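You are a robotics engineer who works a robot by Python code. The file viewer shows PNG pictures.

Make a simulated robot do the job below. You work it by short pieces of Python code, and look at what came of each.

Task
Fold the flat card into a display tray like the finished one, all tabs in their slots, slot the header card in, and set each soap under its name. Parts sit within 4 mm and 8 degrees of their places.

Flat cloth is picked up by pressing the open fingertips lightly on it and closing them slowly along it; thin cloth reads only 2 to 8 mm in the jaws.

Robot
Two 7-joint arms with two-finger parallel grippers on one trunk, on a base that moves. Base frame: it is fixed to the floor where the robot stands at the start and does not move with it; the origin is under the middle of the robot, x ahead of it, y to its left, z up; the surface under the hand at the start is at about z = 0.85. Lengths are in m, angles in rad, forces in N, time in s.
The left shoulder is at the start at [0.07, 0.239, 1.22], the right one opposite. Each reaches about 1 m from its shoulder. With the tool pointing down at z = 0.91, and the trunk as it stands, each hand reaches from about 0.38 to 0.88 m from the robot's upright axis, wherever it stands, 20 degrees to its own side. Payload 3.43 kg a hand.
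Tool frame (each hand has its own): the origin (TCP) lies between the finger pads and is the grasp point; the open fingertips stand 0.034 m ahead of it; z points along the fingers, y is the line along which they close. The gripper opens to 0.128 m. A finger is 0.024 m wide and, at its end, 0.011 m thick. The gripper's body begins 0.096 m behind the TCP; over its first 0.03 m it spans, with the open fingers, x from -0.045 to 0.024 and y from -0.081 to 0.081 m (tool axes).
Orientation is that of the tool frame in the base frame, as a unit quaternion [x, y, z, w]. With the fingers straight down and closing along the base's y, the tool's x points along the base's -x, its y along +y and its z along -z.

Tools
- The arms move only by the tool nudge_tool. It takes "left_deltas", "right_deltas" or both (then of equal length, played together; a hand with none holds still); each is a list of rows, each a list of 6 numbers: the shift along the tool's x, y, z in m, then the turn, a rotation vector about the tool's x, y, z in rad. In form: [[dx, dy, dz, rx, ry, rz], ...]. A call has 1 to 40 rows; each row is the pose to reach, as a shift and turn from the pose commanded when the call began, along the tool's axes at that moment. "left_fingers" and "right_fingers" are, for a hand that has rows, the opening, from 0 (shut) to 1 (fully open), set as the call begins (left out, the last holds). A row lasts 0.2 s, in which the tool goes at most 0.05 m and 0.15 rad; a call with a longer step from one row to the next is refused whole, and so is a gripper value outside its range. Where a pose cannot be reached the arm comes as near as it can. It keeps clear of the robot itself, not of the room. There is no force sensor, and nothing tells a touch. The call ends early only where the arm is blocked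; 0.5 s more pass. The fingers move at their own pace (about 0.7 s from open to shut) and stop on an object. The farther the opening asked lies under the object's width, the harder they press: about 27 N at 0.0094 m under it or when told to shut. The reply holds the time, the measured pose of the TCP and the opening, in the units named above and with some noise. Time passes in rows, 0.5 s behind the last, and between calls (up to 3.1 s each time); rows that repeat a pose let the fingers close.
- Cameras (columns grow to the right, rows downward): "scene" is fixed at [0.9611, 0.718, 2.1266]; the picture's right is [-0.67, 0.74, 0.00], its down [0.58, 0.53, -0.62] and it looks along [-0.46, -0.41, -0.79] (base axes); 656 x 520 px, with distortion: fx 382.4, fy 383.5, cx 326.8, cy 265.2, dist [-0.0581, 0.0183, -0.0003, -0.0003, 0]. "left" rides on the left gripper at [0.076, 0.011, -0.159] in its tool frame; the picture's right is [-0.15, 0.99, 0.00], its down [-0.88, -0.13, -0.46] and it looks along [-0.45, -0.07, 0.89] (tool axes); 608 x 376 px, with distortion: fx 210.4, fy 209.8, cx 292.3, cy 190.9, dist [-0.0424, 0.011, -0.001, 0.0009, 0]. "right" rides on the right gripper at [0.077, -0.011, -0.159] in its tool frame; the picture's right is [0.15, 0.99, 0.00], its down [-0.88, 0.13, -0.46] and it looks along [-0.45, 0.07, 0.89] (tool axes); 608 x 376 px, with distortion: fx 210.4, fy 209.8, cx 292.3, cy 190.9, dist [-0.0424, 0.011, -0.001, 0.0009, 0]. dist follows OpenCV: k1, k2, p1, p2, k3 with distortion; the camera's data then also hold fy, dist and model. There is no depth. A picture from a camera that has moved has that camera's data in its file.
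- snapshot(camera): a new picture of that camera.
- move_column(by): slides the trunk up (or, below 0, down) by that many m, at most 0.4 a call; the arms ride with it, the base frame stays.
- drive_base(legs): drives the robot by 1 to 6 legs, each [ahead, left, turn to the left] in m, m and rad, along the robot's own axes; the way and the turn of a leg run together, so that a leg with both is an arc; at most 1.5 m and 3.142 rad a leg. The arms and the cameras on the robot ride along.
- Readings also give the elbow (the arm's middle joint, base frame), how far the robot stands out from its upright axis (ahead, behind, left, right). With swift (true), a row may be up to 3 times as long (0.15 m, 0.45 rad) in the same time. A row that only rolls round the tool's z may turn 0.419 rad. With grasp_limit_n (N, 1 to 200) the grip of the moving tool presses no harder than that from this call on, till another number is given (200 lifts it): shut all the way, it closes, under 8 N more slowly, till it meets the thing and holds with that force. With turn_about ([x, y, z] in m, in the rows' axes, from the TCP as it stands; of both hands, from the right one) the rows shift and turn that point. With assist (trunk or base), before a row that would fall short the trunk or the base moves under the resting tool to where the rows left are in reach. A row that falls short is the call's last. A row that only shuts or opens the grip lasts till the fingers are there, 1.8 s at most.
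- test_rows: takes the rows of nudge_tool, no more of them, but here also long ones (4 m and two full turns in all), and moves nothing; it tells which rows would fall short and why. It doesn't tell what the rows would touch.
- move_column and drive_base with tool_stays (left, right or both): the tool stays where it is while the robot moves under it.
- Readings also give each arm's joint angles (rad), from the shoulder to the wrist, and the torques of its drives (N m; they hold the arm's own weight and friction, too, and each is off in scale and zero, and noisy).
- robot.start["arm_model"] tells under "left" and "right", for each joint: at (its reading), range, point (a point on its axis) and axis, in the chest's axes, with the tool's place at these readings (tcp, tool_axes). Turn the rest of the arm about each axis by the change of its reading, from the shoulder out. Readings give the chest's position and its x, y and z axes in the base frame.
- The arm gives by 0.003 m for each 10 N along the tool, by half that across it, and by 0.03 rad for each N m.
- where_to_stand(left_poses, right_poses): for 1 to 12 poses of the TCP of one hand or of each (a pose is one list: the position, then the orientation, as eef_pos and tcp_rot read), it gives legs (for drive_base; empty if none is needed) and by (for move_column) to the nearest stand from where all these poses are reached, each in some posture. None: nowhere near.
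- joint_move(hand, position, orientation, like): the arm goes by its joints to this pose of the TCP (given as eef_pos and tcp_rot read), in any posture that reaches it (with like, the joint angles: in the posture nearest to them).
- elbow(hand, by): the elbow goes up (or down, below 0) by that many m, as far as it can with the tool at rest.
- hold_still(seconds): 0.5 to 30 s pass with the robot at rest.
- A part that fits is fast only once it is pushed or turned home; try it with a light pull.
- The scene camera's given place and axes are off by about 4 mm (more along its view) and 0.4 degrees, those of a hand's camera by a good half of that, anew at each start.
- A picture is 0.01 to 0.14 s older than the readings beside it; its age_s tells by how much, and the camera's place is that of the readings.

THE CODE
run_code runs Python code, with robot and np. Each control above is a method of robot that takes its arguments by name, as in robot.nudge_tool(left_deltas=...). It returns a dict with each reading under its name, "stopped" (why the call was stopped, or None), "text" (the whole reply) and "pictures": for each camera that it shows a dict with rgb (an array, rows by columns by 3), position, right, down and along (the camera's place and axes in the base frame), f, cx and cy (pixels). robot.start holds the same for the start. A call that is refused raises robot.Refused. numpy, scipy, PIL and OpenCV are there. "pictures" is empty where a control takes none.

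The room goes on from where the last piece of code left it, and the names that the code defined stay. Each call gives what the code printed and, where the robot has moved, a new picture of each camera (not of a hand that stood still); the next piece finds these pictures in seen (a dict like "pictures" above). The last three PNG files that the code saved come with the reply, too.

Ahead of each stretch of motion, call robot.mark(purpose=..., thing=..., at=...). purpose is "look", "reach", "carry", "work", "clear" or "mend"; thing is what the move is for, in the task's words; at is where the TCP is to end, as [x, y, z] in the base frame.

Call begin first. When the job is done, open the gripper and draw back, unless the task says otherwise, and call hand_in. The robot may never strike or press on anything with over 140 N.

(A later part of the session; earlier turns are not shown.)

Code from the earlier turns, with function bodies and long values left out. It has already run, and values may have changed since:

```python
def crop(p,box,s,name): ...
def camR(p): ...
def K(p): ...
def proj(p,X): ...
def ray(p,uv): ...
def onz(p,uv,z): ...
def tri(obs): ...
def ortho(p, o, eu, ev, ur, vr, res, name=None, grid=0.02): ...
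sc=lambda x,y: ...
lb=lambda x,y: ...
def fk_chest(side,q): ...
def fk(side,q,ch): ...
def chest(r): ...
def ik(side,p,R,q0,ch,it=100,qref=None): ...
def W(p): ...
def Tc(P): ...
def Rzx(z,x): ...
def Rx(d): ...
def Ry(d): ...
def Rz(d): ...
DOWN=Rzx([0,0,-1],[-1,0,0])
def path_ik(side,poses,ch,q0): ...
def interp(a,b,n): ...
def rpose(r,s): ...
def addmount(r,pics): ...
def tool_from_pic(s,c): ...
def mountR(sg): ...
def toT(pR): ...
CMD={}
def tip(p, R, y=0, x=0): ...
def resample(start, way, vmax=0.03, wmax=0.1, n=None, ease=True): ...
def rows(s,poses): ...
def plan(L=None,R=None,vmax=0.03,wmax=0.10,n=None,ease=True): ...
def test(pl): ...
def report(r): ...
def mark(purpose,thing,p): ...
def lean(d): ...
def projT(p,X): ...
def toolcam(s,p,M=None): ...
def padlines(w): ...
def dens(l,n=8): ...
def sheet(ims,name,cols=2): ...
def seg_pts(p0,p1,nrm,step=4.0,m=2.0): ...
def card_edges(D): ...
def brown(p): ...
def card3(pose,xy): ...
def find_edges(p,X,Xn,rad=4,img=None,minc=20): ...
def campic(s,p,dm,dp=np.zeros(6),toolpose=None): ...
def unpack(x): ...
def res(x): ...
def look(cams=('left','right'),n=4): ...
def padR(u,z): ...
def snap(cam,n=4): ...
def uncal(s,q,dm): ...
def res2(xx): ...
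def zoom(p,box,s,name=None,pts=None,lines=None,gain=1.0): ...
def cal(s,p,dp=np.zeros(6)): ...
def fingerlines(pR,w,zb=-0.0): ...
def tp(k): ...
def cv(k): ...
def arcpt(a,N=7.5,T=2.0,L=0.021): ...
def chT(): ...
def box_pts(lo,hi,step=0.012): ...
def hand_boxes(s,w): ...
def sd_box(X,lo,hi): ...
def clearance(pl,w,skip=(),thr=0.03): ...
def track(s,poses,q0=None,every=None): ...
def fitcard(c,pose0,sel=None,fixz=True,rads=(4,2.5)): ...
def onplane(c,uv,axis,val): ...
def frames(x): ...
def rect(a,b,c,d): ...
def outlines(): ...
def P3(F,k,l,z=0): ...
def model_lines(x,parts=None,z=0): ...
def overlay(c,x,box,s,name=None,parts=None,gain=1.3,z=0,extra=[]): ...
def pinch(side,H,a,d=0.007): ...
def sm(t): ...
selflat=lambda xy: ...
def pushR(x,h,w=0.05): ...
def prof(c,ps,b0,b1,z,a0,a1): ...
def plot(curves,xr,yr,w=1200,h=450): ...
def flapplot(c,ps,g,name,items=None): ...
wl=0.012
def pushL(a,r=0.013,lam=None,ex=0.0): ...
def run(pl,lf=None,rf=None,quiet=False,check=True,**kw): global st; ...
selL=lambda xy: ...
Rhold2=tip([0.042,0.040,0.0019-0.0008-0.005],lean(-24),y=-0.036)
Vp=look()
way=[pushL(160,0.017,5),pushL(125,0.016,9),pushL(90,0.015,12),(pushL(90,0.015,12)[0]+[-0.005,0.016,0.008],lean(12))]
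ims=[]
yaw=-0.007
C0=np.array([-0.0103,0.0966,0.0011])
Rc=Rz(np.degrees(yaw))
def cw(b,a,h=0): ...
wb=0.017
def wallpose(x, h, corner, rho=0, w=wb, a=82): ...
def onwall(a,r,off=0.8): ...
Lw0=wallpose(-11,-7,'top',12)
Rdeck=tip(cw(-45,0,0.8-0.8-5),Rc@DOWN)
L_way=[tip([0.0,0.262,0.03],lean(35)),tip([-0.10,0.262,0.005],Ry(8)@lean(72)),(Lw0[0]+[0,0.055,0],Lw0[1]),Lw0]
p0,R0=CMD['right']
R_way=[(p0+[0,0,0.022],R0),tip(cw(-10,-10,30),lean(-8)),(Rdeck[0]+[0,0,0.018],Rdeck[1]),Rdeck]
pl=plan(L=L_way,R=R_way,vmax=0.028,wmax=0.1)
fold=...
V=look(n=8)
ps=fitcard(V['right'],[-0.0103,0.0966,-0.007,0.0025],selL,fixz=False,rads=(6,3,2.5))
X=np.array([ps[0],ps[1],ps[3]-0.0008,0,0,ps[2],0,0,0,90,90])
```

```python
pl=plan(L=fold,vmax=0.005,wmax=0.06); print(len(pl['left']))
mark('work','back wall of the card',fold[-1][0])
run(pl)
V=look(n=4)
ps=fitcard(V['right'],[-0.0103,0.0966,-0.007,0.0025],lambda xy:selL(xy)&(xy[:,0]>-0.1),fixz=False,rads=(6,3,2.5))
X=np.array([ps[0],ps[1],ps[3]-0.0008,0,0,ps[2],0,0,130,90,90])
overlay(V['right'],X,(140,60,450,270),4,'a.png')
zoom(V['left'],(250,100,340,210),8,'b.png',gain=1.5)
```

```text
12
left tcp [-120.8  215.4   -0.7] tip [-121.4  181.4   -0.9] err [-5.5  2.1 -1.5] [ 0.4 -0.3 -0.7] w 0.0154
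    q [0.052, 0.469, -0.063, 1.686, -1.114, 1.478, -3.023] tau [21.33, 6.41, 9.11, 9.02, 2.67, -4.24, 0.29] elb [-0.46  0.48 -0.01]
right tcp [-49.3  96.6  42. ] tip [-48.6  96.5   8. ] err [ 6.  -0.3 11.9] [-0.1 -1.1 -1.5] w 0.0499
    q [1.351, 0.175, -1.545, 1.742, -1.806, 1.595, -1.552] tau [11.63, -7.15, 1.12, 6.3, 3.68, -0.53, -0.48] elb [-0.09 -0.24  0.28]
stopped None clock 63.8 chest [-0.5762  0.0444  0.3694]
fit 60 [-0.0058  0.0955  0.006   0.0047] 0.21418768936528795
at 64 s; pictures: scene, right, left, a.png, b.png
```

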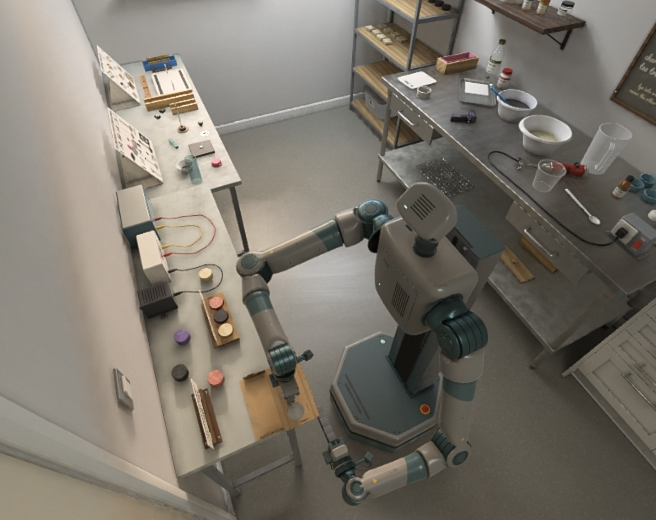

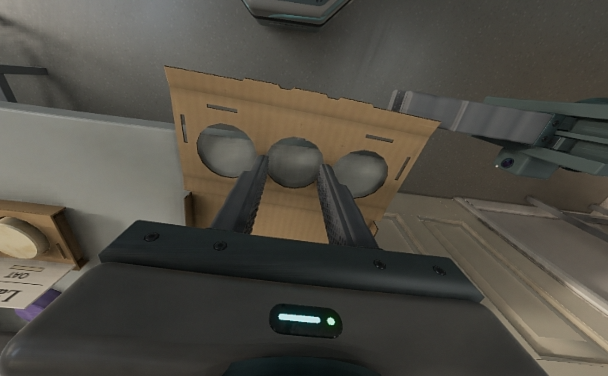

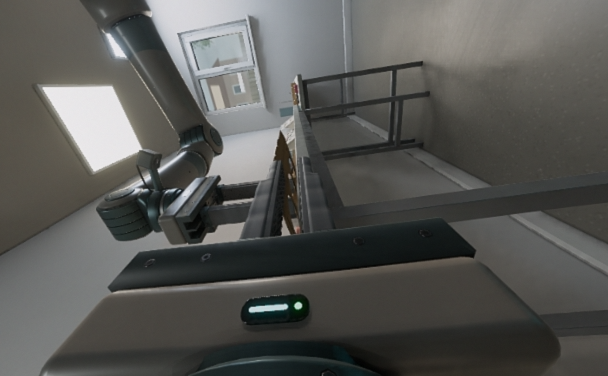

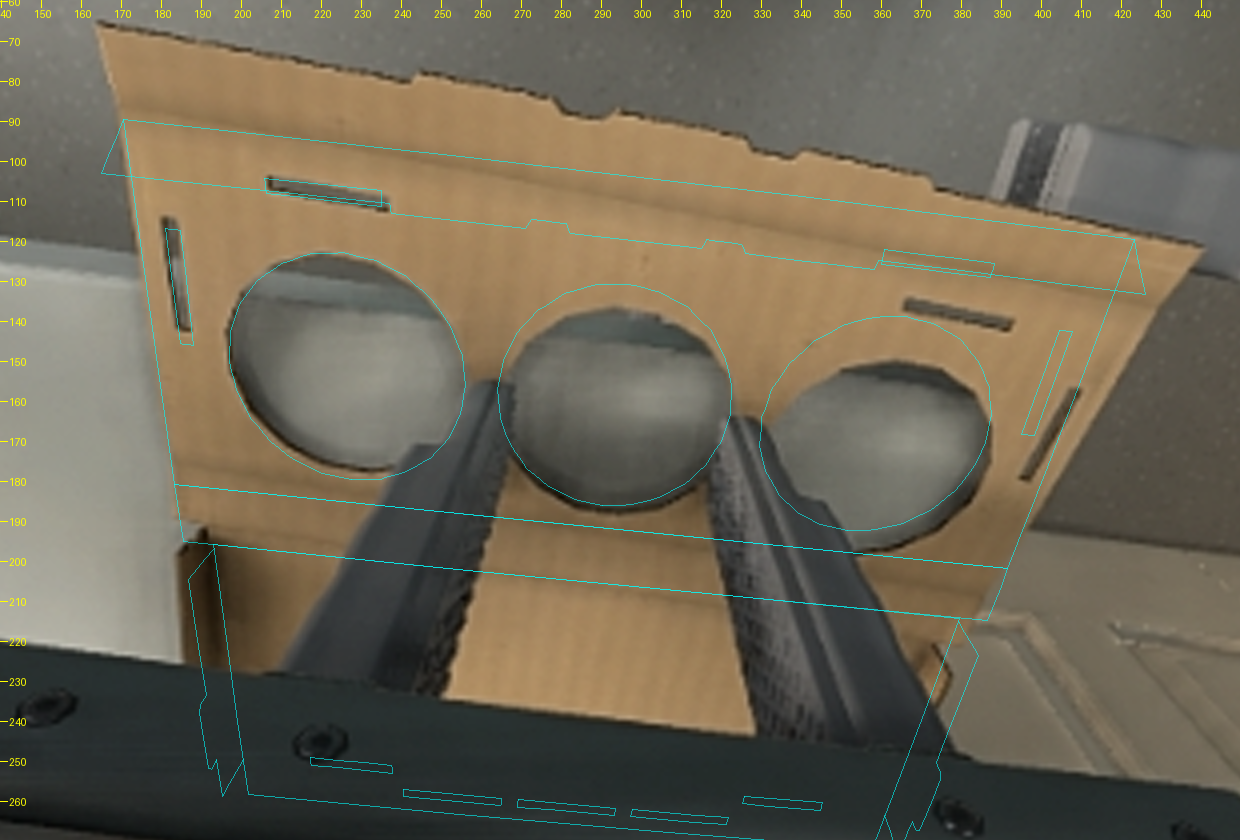

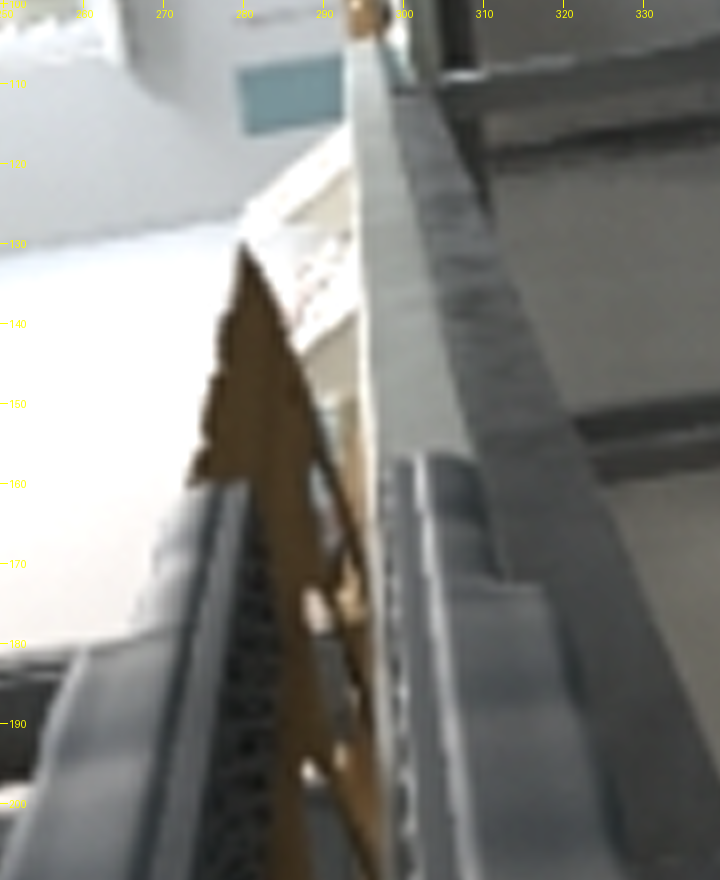

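```python
def wallgrip(x,h=0,rho=0,a=82):  # leading finger edge x mm from crease 3, jaws centred on the wall
    R=Rc@Ry(rho)@lean(90); return tip(cw(-105.8+x,a,h-0.3),R,x=-0.012)
way=[wallpose(-3,6,'pad',2),wallpose(-12,0,'top',5),wallpose(-23,-2,'top',6),wallgrip(-24,3,5),wallgrip(-11,2,5)]
pl=plan(L=way,vmax=0.009,wmax=0.06); print(len(pl['left']))
mark('mend','back wall of the card',way[-1][0])
run(pl)
V=look(n=6)
ps=fitcard(V['right'],[-0.0093,0.0966,-0.012,0.0025],lambda xy:selL(xy)&(xy[:,0]>-0.1),fixz=False,rads=(7,4,2.5))
X=np.array([ps[0],ps[1],ps[3]-0.0008,0,0,ps[2],0,0,10,90,90])
overlay(V['right'],X,(140,60,450,270),4,'a.png')
overlay(V['left'],X,(250,100,340,210),8,'b.png',gain=1.5,parts=['back'])
```

```text
13
left tcp [-138.   213.9    3.2] tip [-138.3  179.9    3.2] err [ 0.3  0.4 -0.6] [ 0.  -0.1 -0.2] w 0.0166
    q [0.003, 0.487, -0.059, 1.745, -1.098, 1.445, -2.927] tau [11.55, 10.01, 6.85, 7.74, 1.38, -0.33, -0.02] elb [-0.47  0.48 -0.01]
right tcp [-56.8  96.1  36.2] tip [-56.8  96.1   2.2] err [-1.5 -0.8  6.1] [0.  0.  0.3] w 0.0499
    q [1.344, 0.173, -1.55, 1.745, -1.798, 1.59, -1.576] tau [21.08, -2.19, 7.27, 0.8, -0.31, -0.19, 0.13] elb [-0.09 -0.24  0.28]
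stopped None clock 66.7 chest [-0.576   0.0437  0.3695]
fit 126 [-0.0098  0.0945 -0.0357  0.0019] 0.08404988914380847
at 67 s; pictures: scene, right, left, a.png, b.png
```

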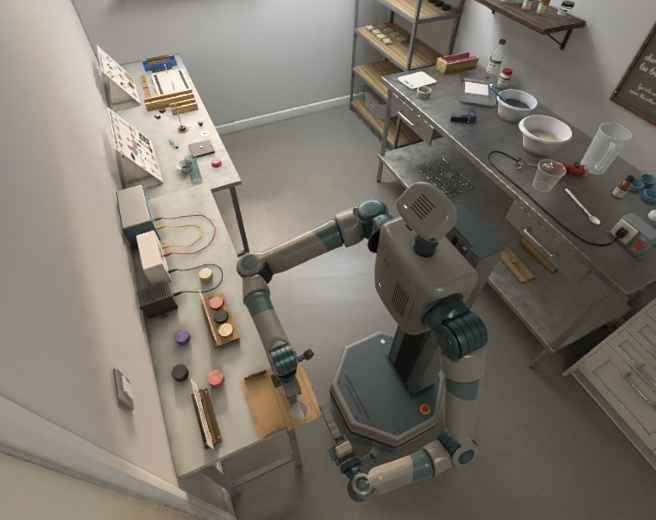

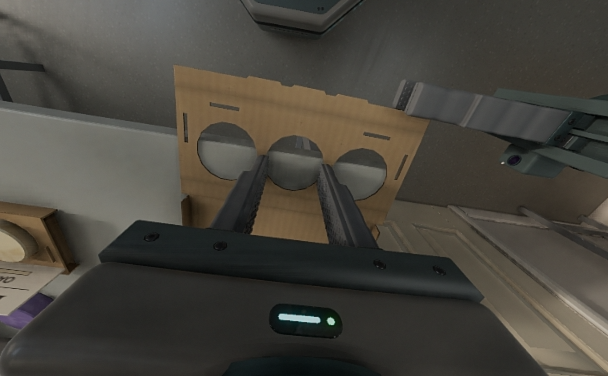

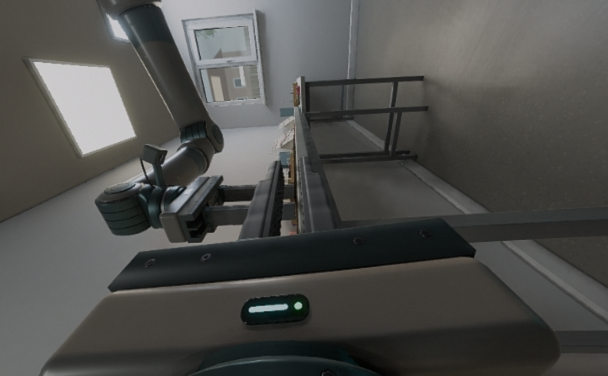

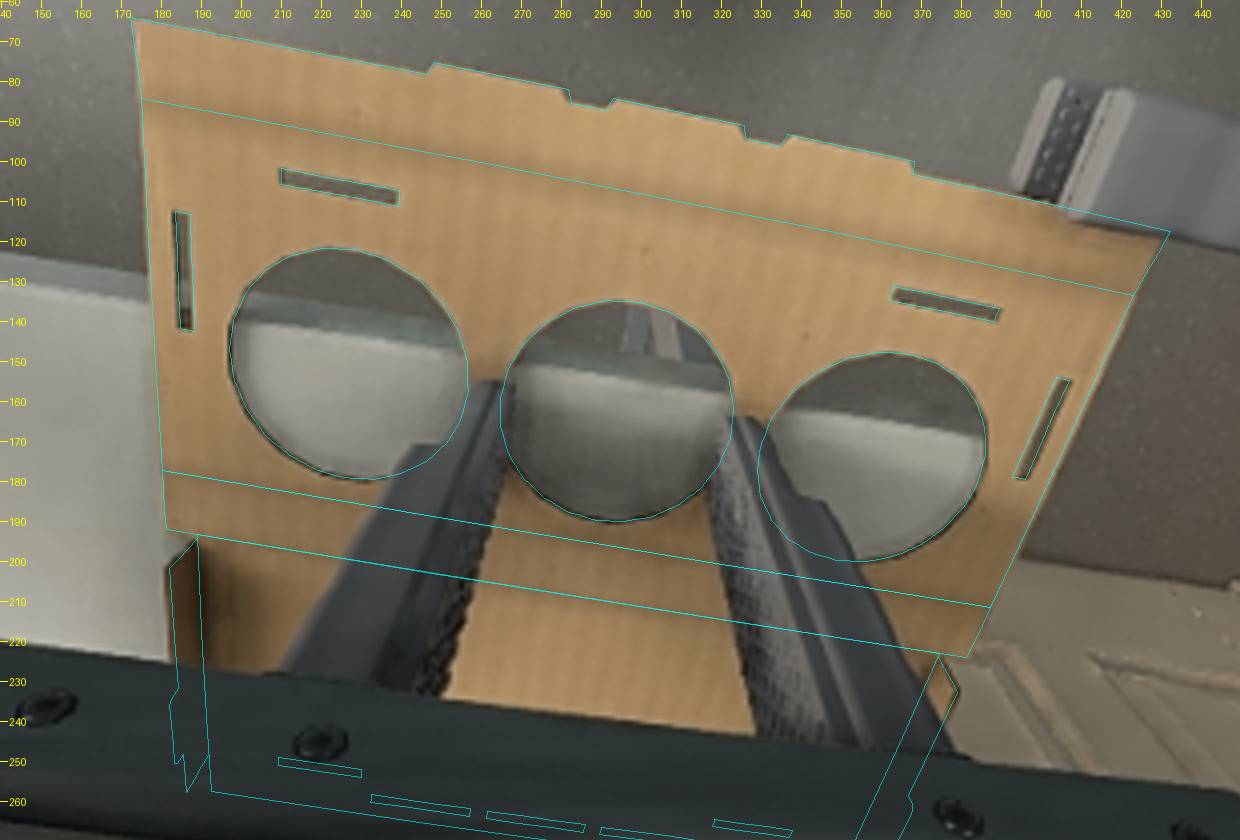

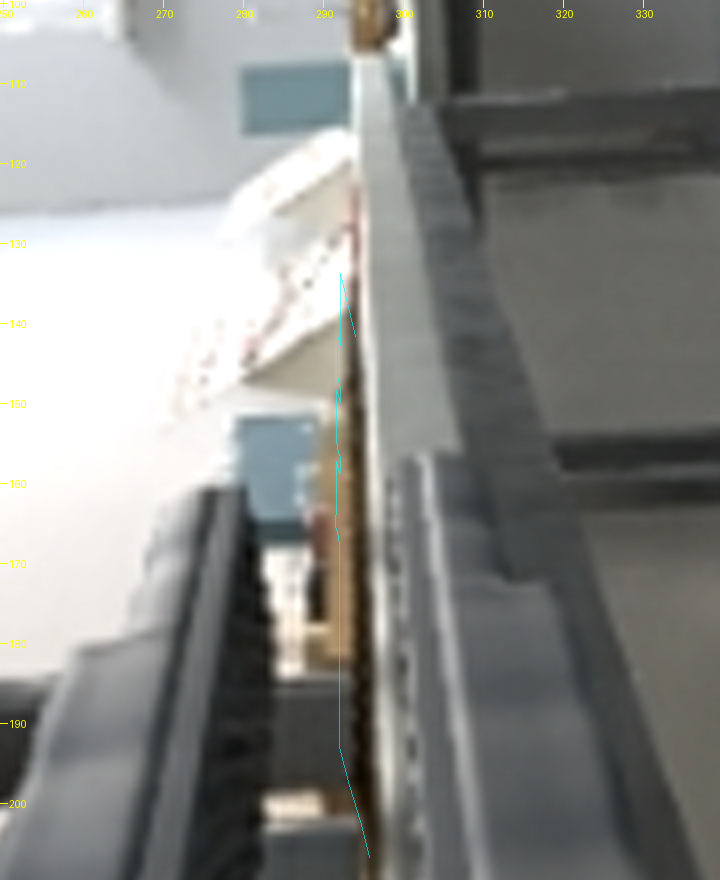

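```python
yaw=-0.0357; C0=np.array([-0.0098,0.0945,0.0011]); Rc=Rz(np.degrees(yaw))
X=np.array([ps[0],ps[1],ps[3]-0.0008,0,0,ps[2],0,0,5,90,90])
overlay(V['right'],X,(370,70,470,145),12,'a.png',extra=fingerlines(CMD['left'],wb))
print(V['right']['tool'][0]-CMD['right'][0], V['left']['tool'][0]-CMD['left'][0])
```

```text
[-0.0024 -0.0007  0.006 ] [-0.0002  0.0018 -0.    ]
at 67 s; pictures: a.png
```

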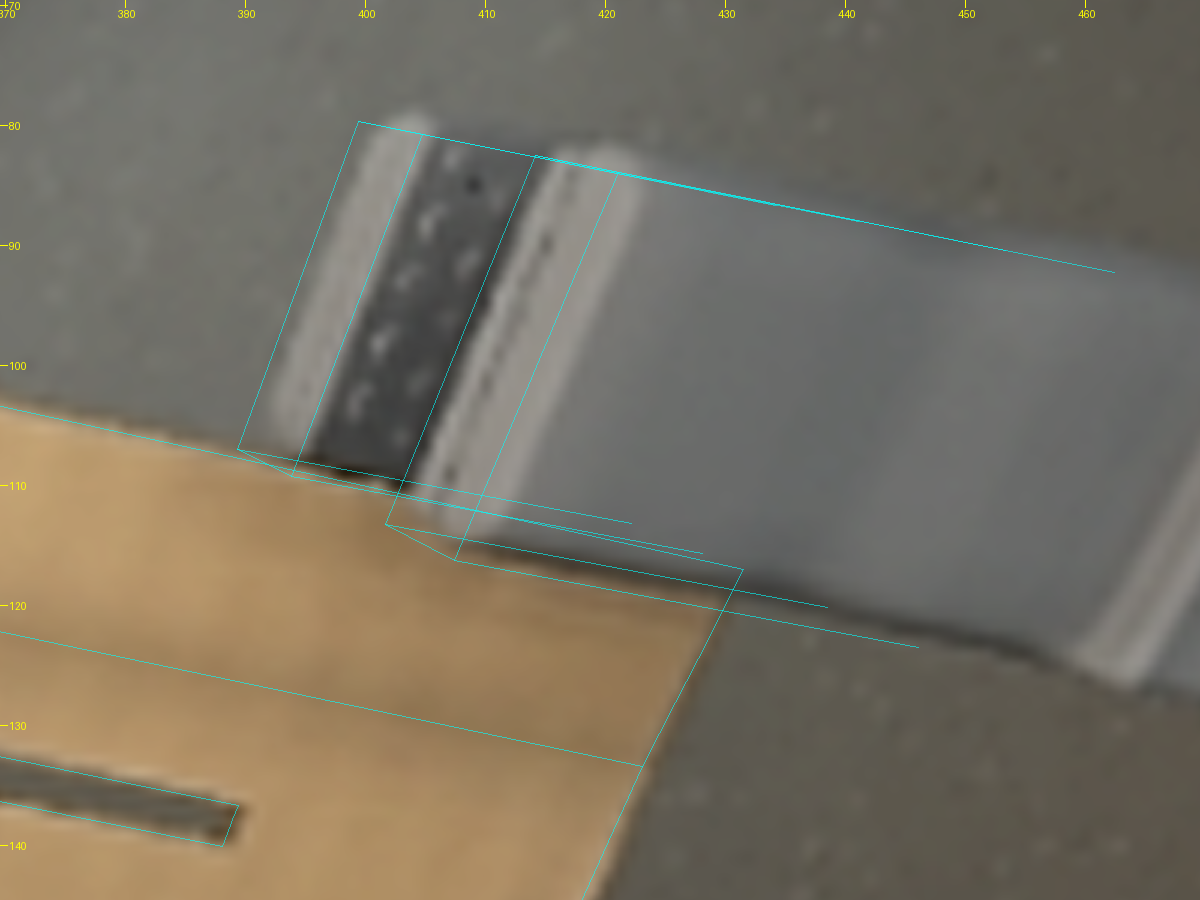

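```python
C0=np.array([-0.0091,0.0945,0.0011])
def wallroll(a,d=3.8):
    t=np.radians(a); return wallgrip(-d*np.cos(t),d*np.sin(t),a)
pl=plan(L=[wallroll(5)],vmax=0.01)
mark('reach','back wall of the card',pl['left'][-1][0])
run(pl,quiet=True)
run({'left':[CMD['left']]},lf=0.0)
pl=plan(L=[wallroll(a) for a in range(10,101,10)],wmax=0.14); print(len(pl['left']))
clearance(pl,{'left':0.002,'right':0.05},thr=0.02)
mark('work','back wall of the card',pl['left'][-1][0])
run(pl)
V=look(n=6)
ps=fitcard(V['right'],[-0.0098,0.0945,-0.035,0.002],lambda xy:selL(xy)&(xy[:,0]>-0.09),fixz=False,rads=(7,4,2.5))
X=np.array([ps[0],ps[1],ps[3]-0.0008,0,0,ps[2],0,0,90,90,90])
overlay(V['right'],X,(140,60,450,270),4,'a.png')
overlay(V['left'],X,(230,110,350,230),8,'b.png',gain=1.5,parts=['back'])
```

```text
left tcp [-127.1  215.2    1.7] tip [-128.4  181.2    1.7] err [-0.6  0.4 -0.5] [ 0.  -0.  -0.2] w 0.0006
    q [0.051, 0.487, -0.08, 1.696, -1.093, 1.477, -2.936] tau [13.19, 9.17, 7.5, 7.74, 1.89, -0.53, 0.01] elb [-0.46  0.48 -0.01]
right tcp [-56.7  96.3  36.2] tip [-56.7  96.3   2.2] err [-1.4 -0.6  6.1] [0.  0.  0.1] w 0.0502
    q [1.344, 0.173, -1.55, 1.745, -1.798, 1.59, -1.574] tau [20.67, -2.84, 7.29, 0.49, -0.22, -0.11, 0.12] elb [-0.09 -0.24  0.28]
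stopped None clock 68.3 chest [-0.5758  0.0438  0.3694]
16
left tcp [-107.9  214.6   17.8] tip [-109.2  180.6   17.9] err [0.  0.5 1.4] [-0.1 -0.2 -0. ] w 0.0007
    q [0.157, 0.695, -0.367, 1.681, -0.867, 1.251, -1.401] tau [11.5, 12.47, 6.33, 6.11, 0.58, 0.18, 0.05] elb [-0.43  0.55  0.05]
right tcp [-56.6  96.4  36.2] tip [-56.6  96.4   2.2] err [-1.3 -0.5  6.1] [ 0.  -0.1  0.1] w 0.0502
    q [1.344, 0.173, -1.55, 1.745, -1.799, 1.59, -1.573] tau [20.12, -1.46, 7.27, 0.43, -0.19, -0.15, 0.15] elb [-0.09 -0.24  0.28]
stopped None clock 71.9 chest [-0.5757  0.0439  0.3695]
fit 118 [-0.0095  0.0947 -0.0375  0.0018] 0.08249412154679467
at 72 s; pictures: scene, left, a.png, b.png
```

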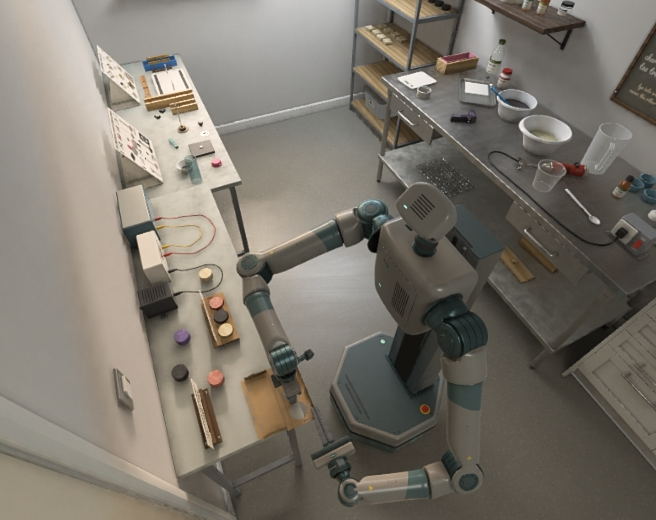

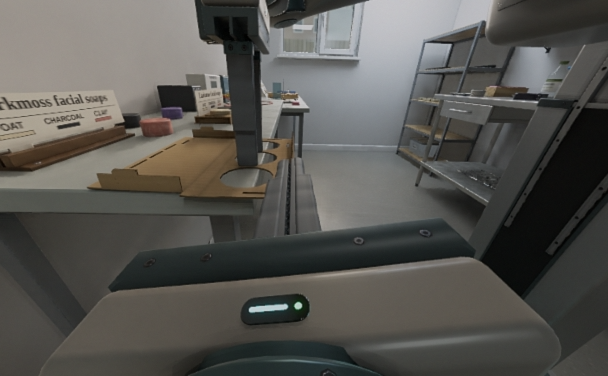

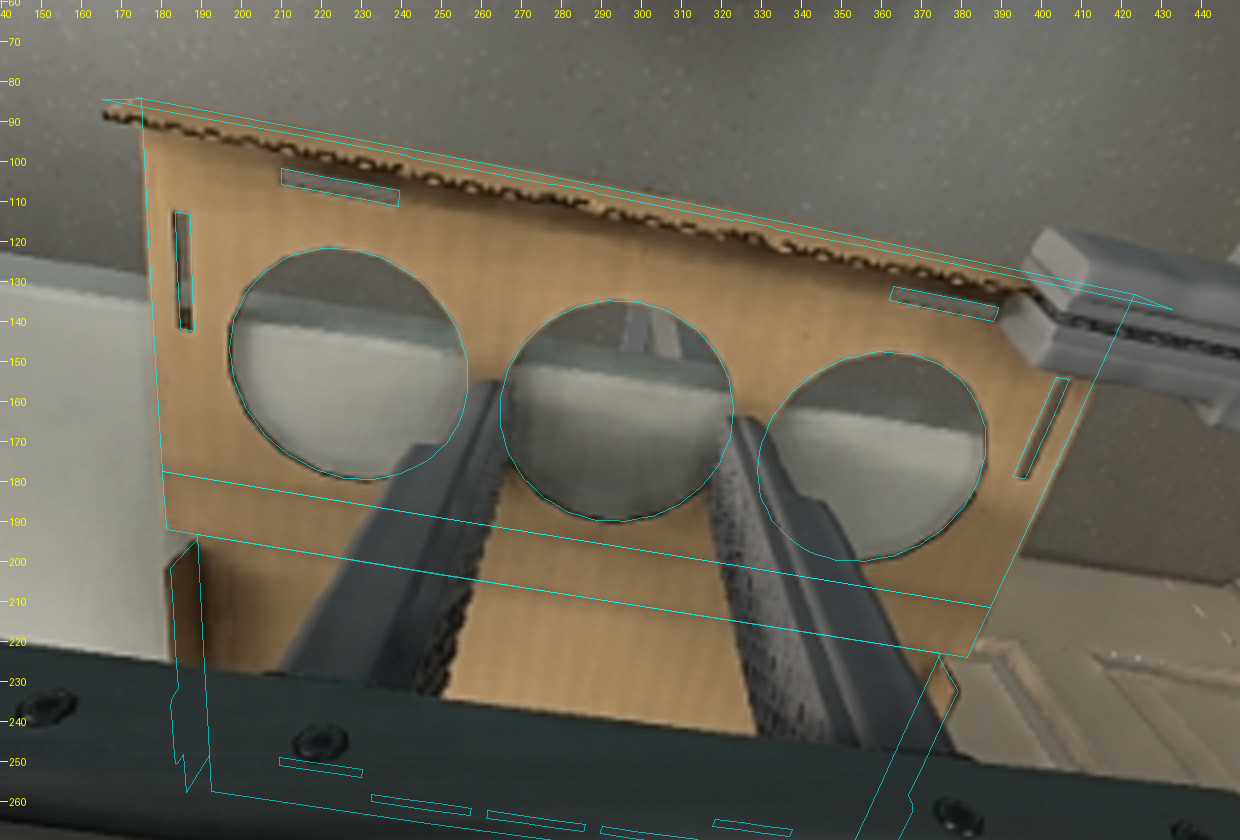

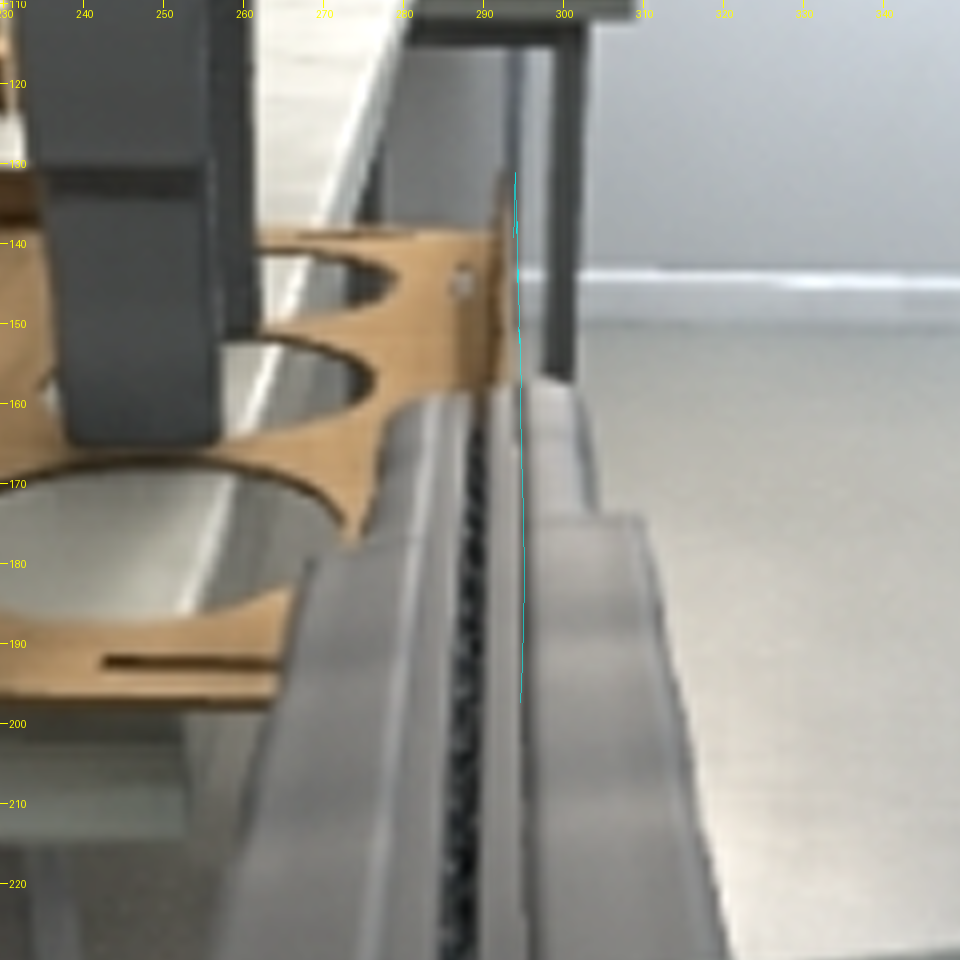

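```python
VH=V
def jaw(xc,hc,rho,a=82): return tip(cw(-105.8+xc,a,hc-0.3),Rc@Ry(rho)@lean(90))
way=[jaw(2,14,85),jaw(4,7,55),jaw(10,2,25),jaw(17.5,0.3,2)]
pl=plan(L=way,wmax=0.15); print(len(pl['left']))
clearance(pl,{'left':0.044,'right':0.05},thr=0.02)
mark('reach','deck of the card',way[-1][0])
run(pl,lf=0.044)
V=look(n=6)
X=np.array([ps[0],ps[1],ps[3]-0.0008,0,0,ps[2],0,0,50,90,90])
overlay(V['right'],X,(140,60,450,270),4,'a.png')
zoom(VH['left'],(0,70,240,210),5,'b.png',gain=1.3)
```

```text
16
  clear ('left', 'tip', 'table') 2.4 row 1
left tcp [-93.1 213.4   1.3] tip [-94.4 179.4   1.2] err [ 0.1 -0.2  0.2] [ 0.1 -0.2 -0.1] w 0.0435
    q [0.134, 0.464, -0.099, 1.604, -1.105, 1.503, -2.993] tau [13.91, 8.67, 6.75, 7.98, 1.49, -0.36, 0.0] elb [-0.42  0.47 -0.01]
right tcp [-55.5  96.5  36.2] tip [-55.4  96.5   2.2] err [-0.2 -0.4  6.1] [ 0.  -0.1  0. ] w 0.0499
    q [1.344, 0.173, -1.55, 1.745, -1.799, 1.59, -1.571] tau [21.54, -3.02, 7.05, 1.14, -0.02, -0.06, 0.03] elb [-0.09 -0.24  0.28]
stopped None clock 75.6 chest [-0.5756  0.0438  0.3695]
at 76 s; pictures: scene, left, a.png, b.png
```

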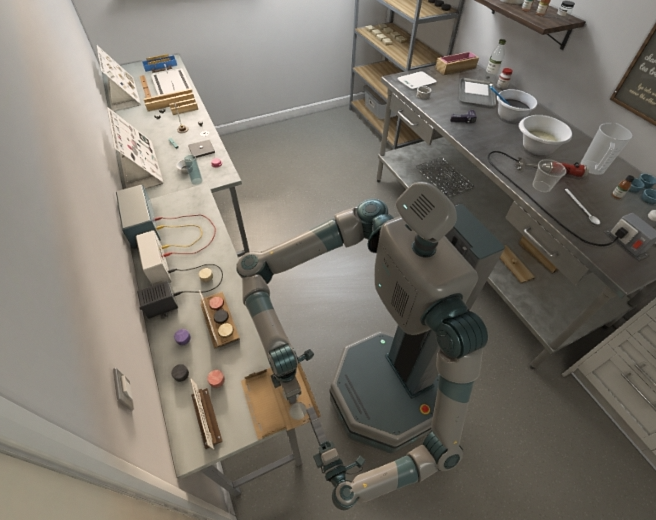

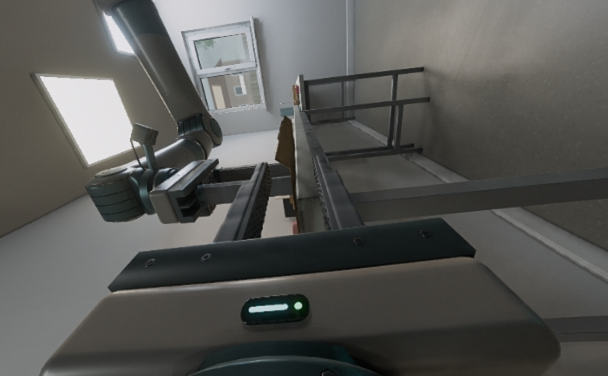

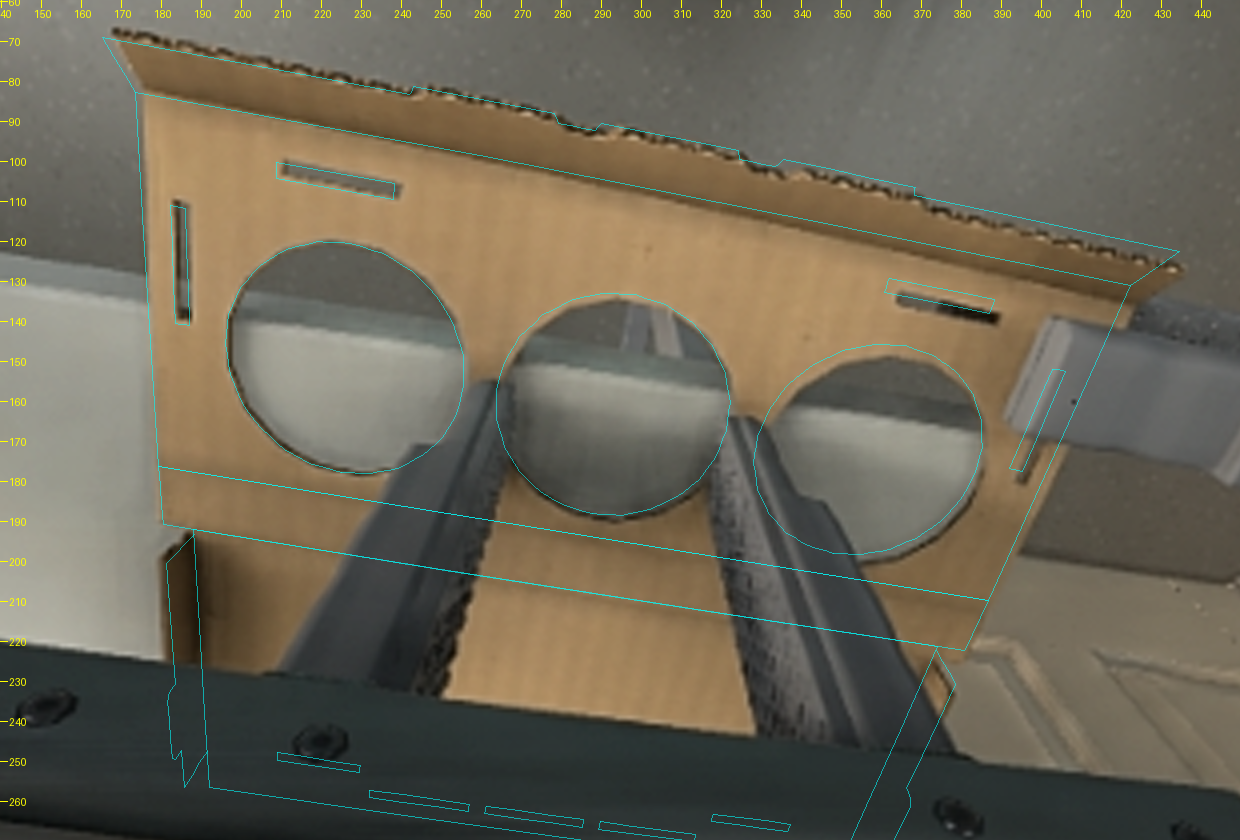

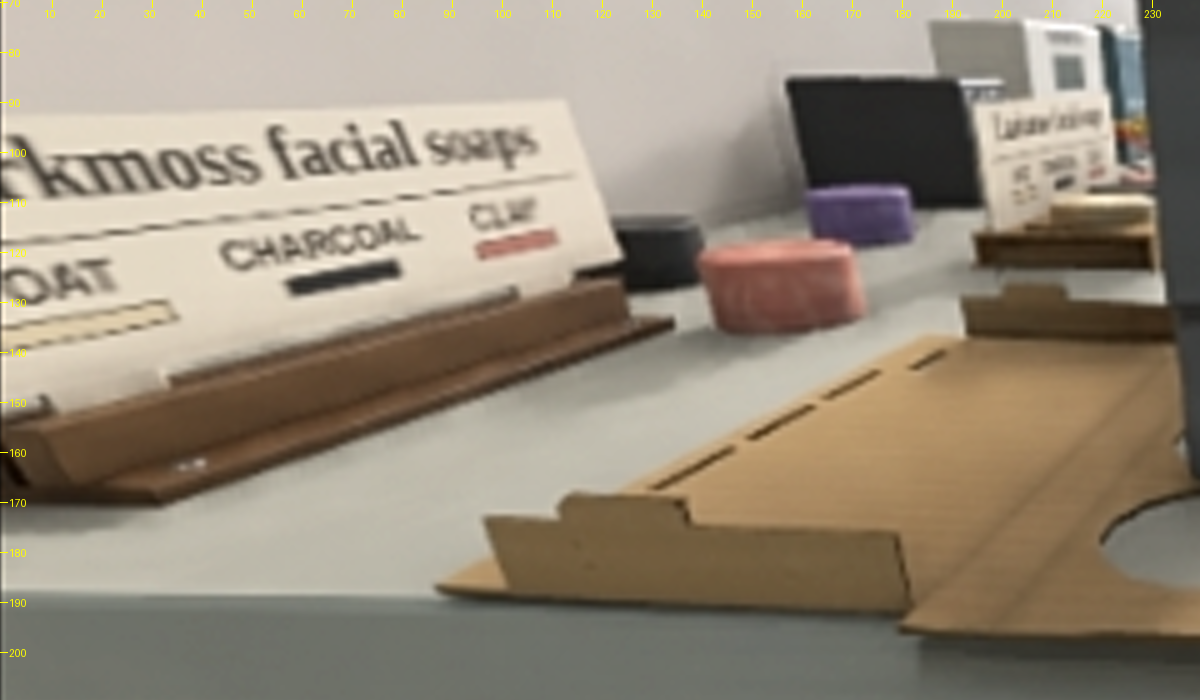

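```python
ps=fitcard(V['right'],[-0.0090,0.0935,-0.05,0.002],lambda xy:selL(xy)&(xy[:,0]>-0.1),fixz=False,rads=(6,4,2.5))
X=np.array([ps[0],ps[1],ps[3]-0.0008,0,0,ps[2],0,0,50,90,90])
overlay(V['right'],X,(140,60,450,270),4,'a.png',extra=fingerlines(CMD['left'],0.044))
print(V['right']['tool'][0]-CMD['right'][0], V['left']['tool'][0]-CMD['left'][0])
```

```text
fit 117 [-0.0086  0.0945 -0.0605  0.0023] 0.0948642328786341
[-0.0008  0.0007  0.0066] [-0.0016 -0.0003  0.    ]
at 76 s; pictures: a.png
```

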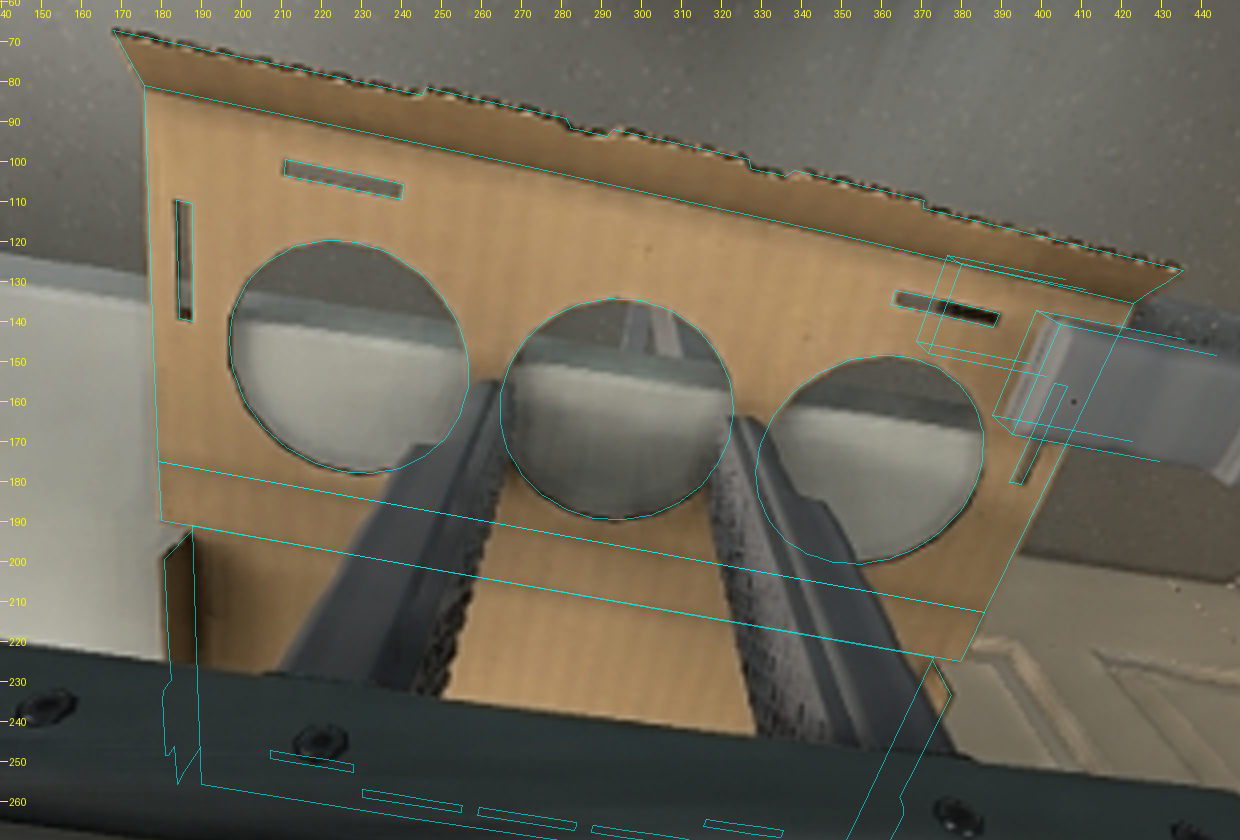

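```python
X0=np.array([-0.0086,0.0945,0.0011,0,0,-0.0605,0,0,50,90,88])
p0,R0=CMD['right']
RS=Rz(-90)@DOWN
pl=plan(R=[(p0+[0,0,0.03],R0),tip([-0.01,0.04,0.13],Rz(-35)@DOWN)],vmax=0.035,wmax=0.15)
pl['left']=[CMD['left']]*len(pl['right'])
mark('reach','deck of the card',CMD['left'][0])
run(pl,lf=0.0)
pd,Rd=frames(X0)['deck']
# grip transform: the jaws are taken as flat on the deck
Rg=Rz(np.degrees(-0.0357))@lean(90)
GR=(Rd.T@(CMD['left'][0]-pd),Rd.T@Rg)
XF=np.array([-0.0086,0.045,0.0011,0,0,0.0])
def wrap(psi,lift=0.0015):
    f=sm((psi-25)/110); x=np.r_[X0[:6]*(1-f)+XF*f,psi/2,psi/2,50,90,88]; x[2]+=lift*min(1,psi/30)
    p,R=frames(x)['deck']; return (p+R@GR[0],R@GR[1]),x
Lw=[wrap(a)[0] for a in np.arange(6,157,6)]
Rw=[tip([0.02,0.0,0.15],Rz(-70)@DOWN),tip([0.02,0.0,0.15],RS)]
pl=plan(L=Lw,R=Rw,vmax=0.03,wmax=0.14); print(len(pl['left']))
clearance(pl,{'left':0.002,'right':0.125},thr=0.025); test(pl); track('left',pl['left']); track('right',pl['right']);
```

```text
left tcp [-92.9 213.7   1.7] tip [-94.3 179.8   1.8] err [0.3 0.2 0.6] [-0.2 -0.5 -0.2] w 0.0018
    q [0.133, 0.463, -0.096, 1.606, -1.103, 1.503, -3.0] tau [12.77, 9.19, 5.64, 6.92, 0.67, -0.23, 0.27] elb [-0.43  0.47 -0.01]
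right tcp [ -9.   40.4 164.2] tip [ -9.   40.4 130.2] err [1.  0.4 0.2] [ 0.   0.1 -0.1] w 0.0503
    q [1.504, 0.278, -1.393, 1.724, -1.611, 1.738, -1.096] tau [27.82, -1.05, 10.39, 0.17, 0.08, 0.33, -0.02] elb [-0.09 -0.28  0.35]
stopped None clock 77.7 chest [-0.5762  0.0416  0.369 ]
26
  clear ('left', 'tip', 'table') 7.1 row 0
  clear ('left', 'fin', 'table') 21.5 row 0
every row is in reach
    left end [ 0.68  0.58 -0.76  1.24 -0.72  1.22 -0.48] 0.0 [-0.26  0.5   0.1 ]
    right end [ 1.8   0.34 -1.77  1.65 -1.36  1.43 -0.29] 0.0 [-0.11 -0.31  0.46]
at 78 s; pictures: scene, right, left
```

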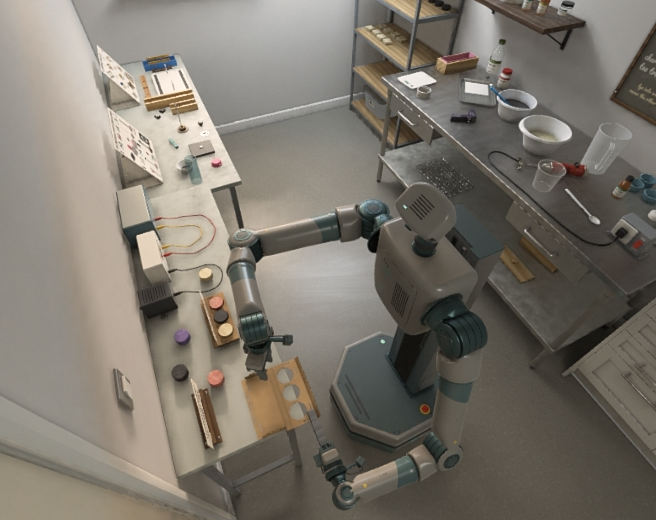

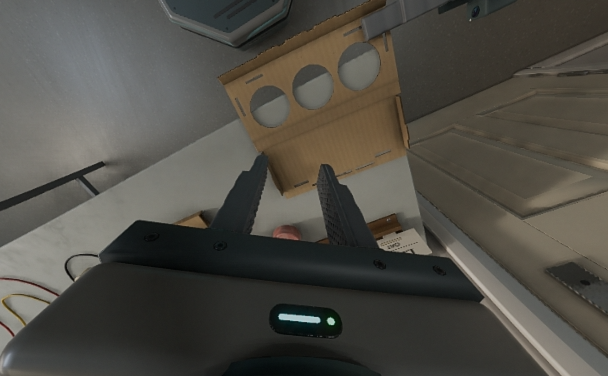

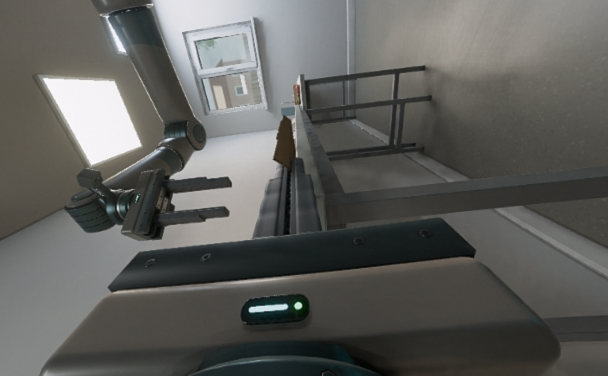

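```python
VG=look(['right'],8)
psg=fitcard(VG['right'],[-0.0086,0.0945,-0.06,0.002],lambda xy:selL(xy)&(xy[:,0]>-0.1),fixz=False,rads=(6,4,2.5))
mark('work','deck of the card',Lw[-1][0])
run(pl,rf=0.125)
V=look(n=6)
X=wrap(156)[1]
overlay(V['right'],X,(180,60,420,250),5,'a.png')
overlay(V['left'],X,(200,60,440,250),5,'b.png',gain=1.5)
```

```text
fit 201 [-0.0094  0.0942 -0.0601  0.0025] 0.0743046897101075
left tcp [ 55.3 157.   54.1] tip [ 54.4 123.1  53.9] err [-0.2 -1.7  4.2] [-0.3 -1.  -0.2] w 0.0018
    q [0.635, 0.55, -0.66, 1.267, -0.805, 1.246, -0.443] tau [18.0, 8.42, 5.67, 2.81, -0.98, -0.52, 0.42] elb [-0.27  0.49  0.08]
right tcp [ 21.   -1.2 184.3] tip [ 20.9  -1.2 150.3] err [ 1.  -1.2  0.3] [0.1 0.1 0.1] w 0.1255
    q [1.569, 0.351, -1.426, 1.677, -1.559, 1.714, -0.251] tau [26.98, -0.87, 10.77, -0.96, 0.03, 0.32, 0.0] elb [-0.1  -0.32  0.37]
stopped None clock 83.2 chest [-0.5765  0.0412  0.3694]
at 83 s; pictures: scene, right, left, a.png, b.png
```

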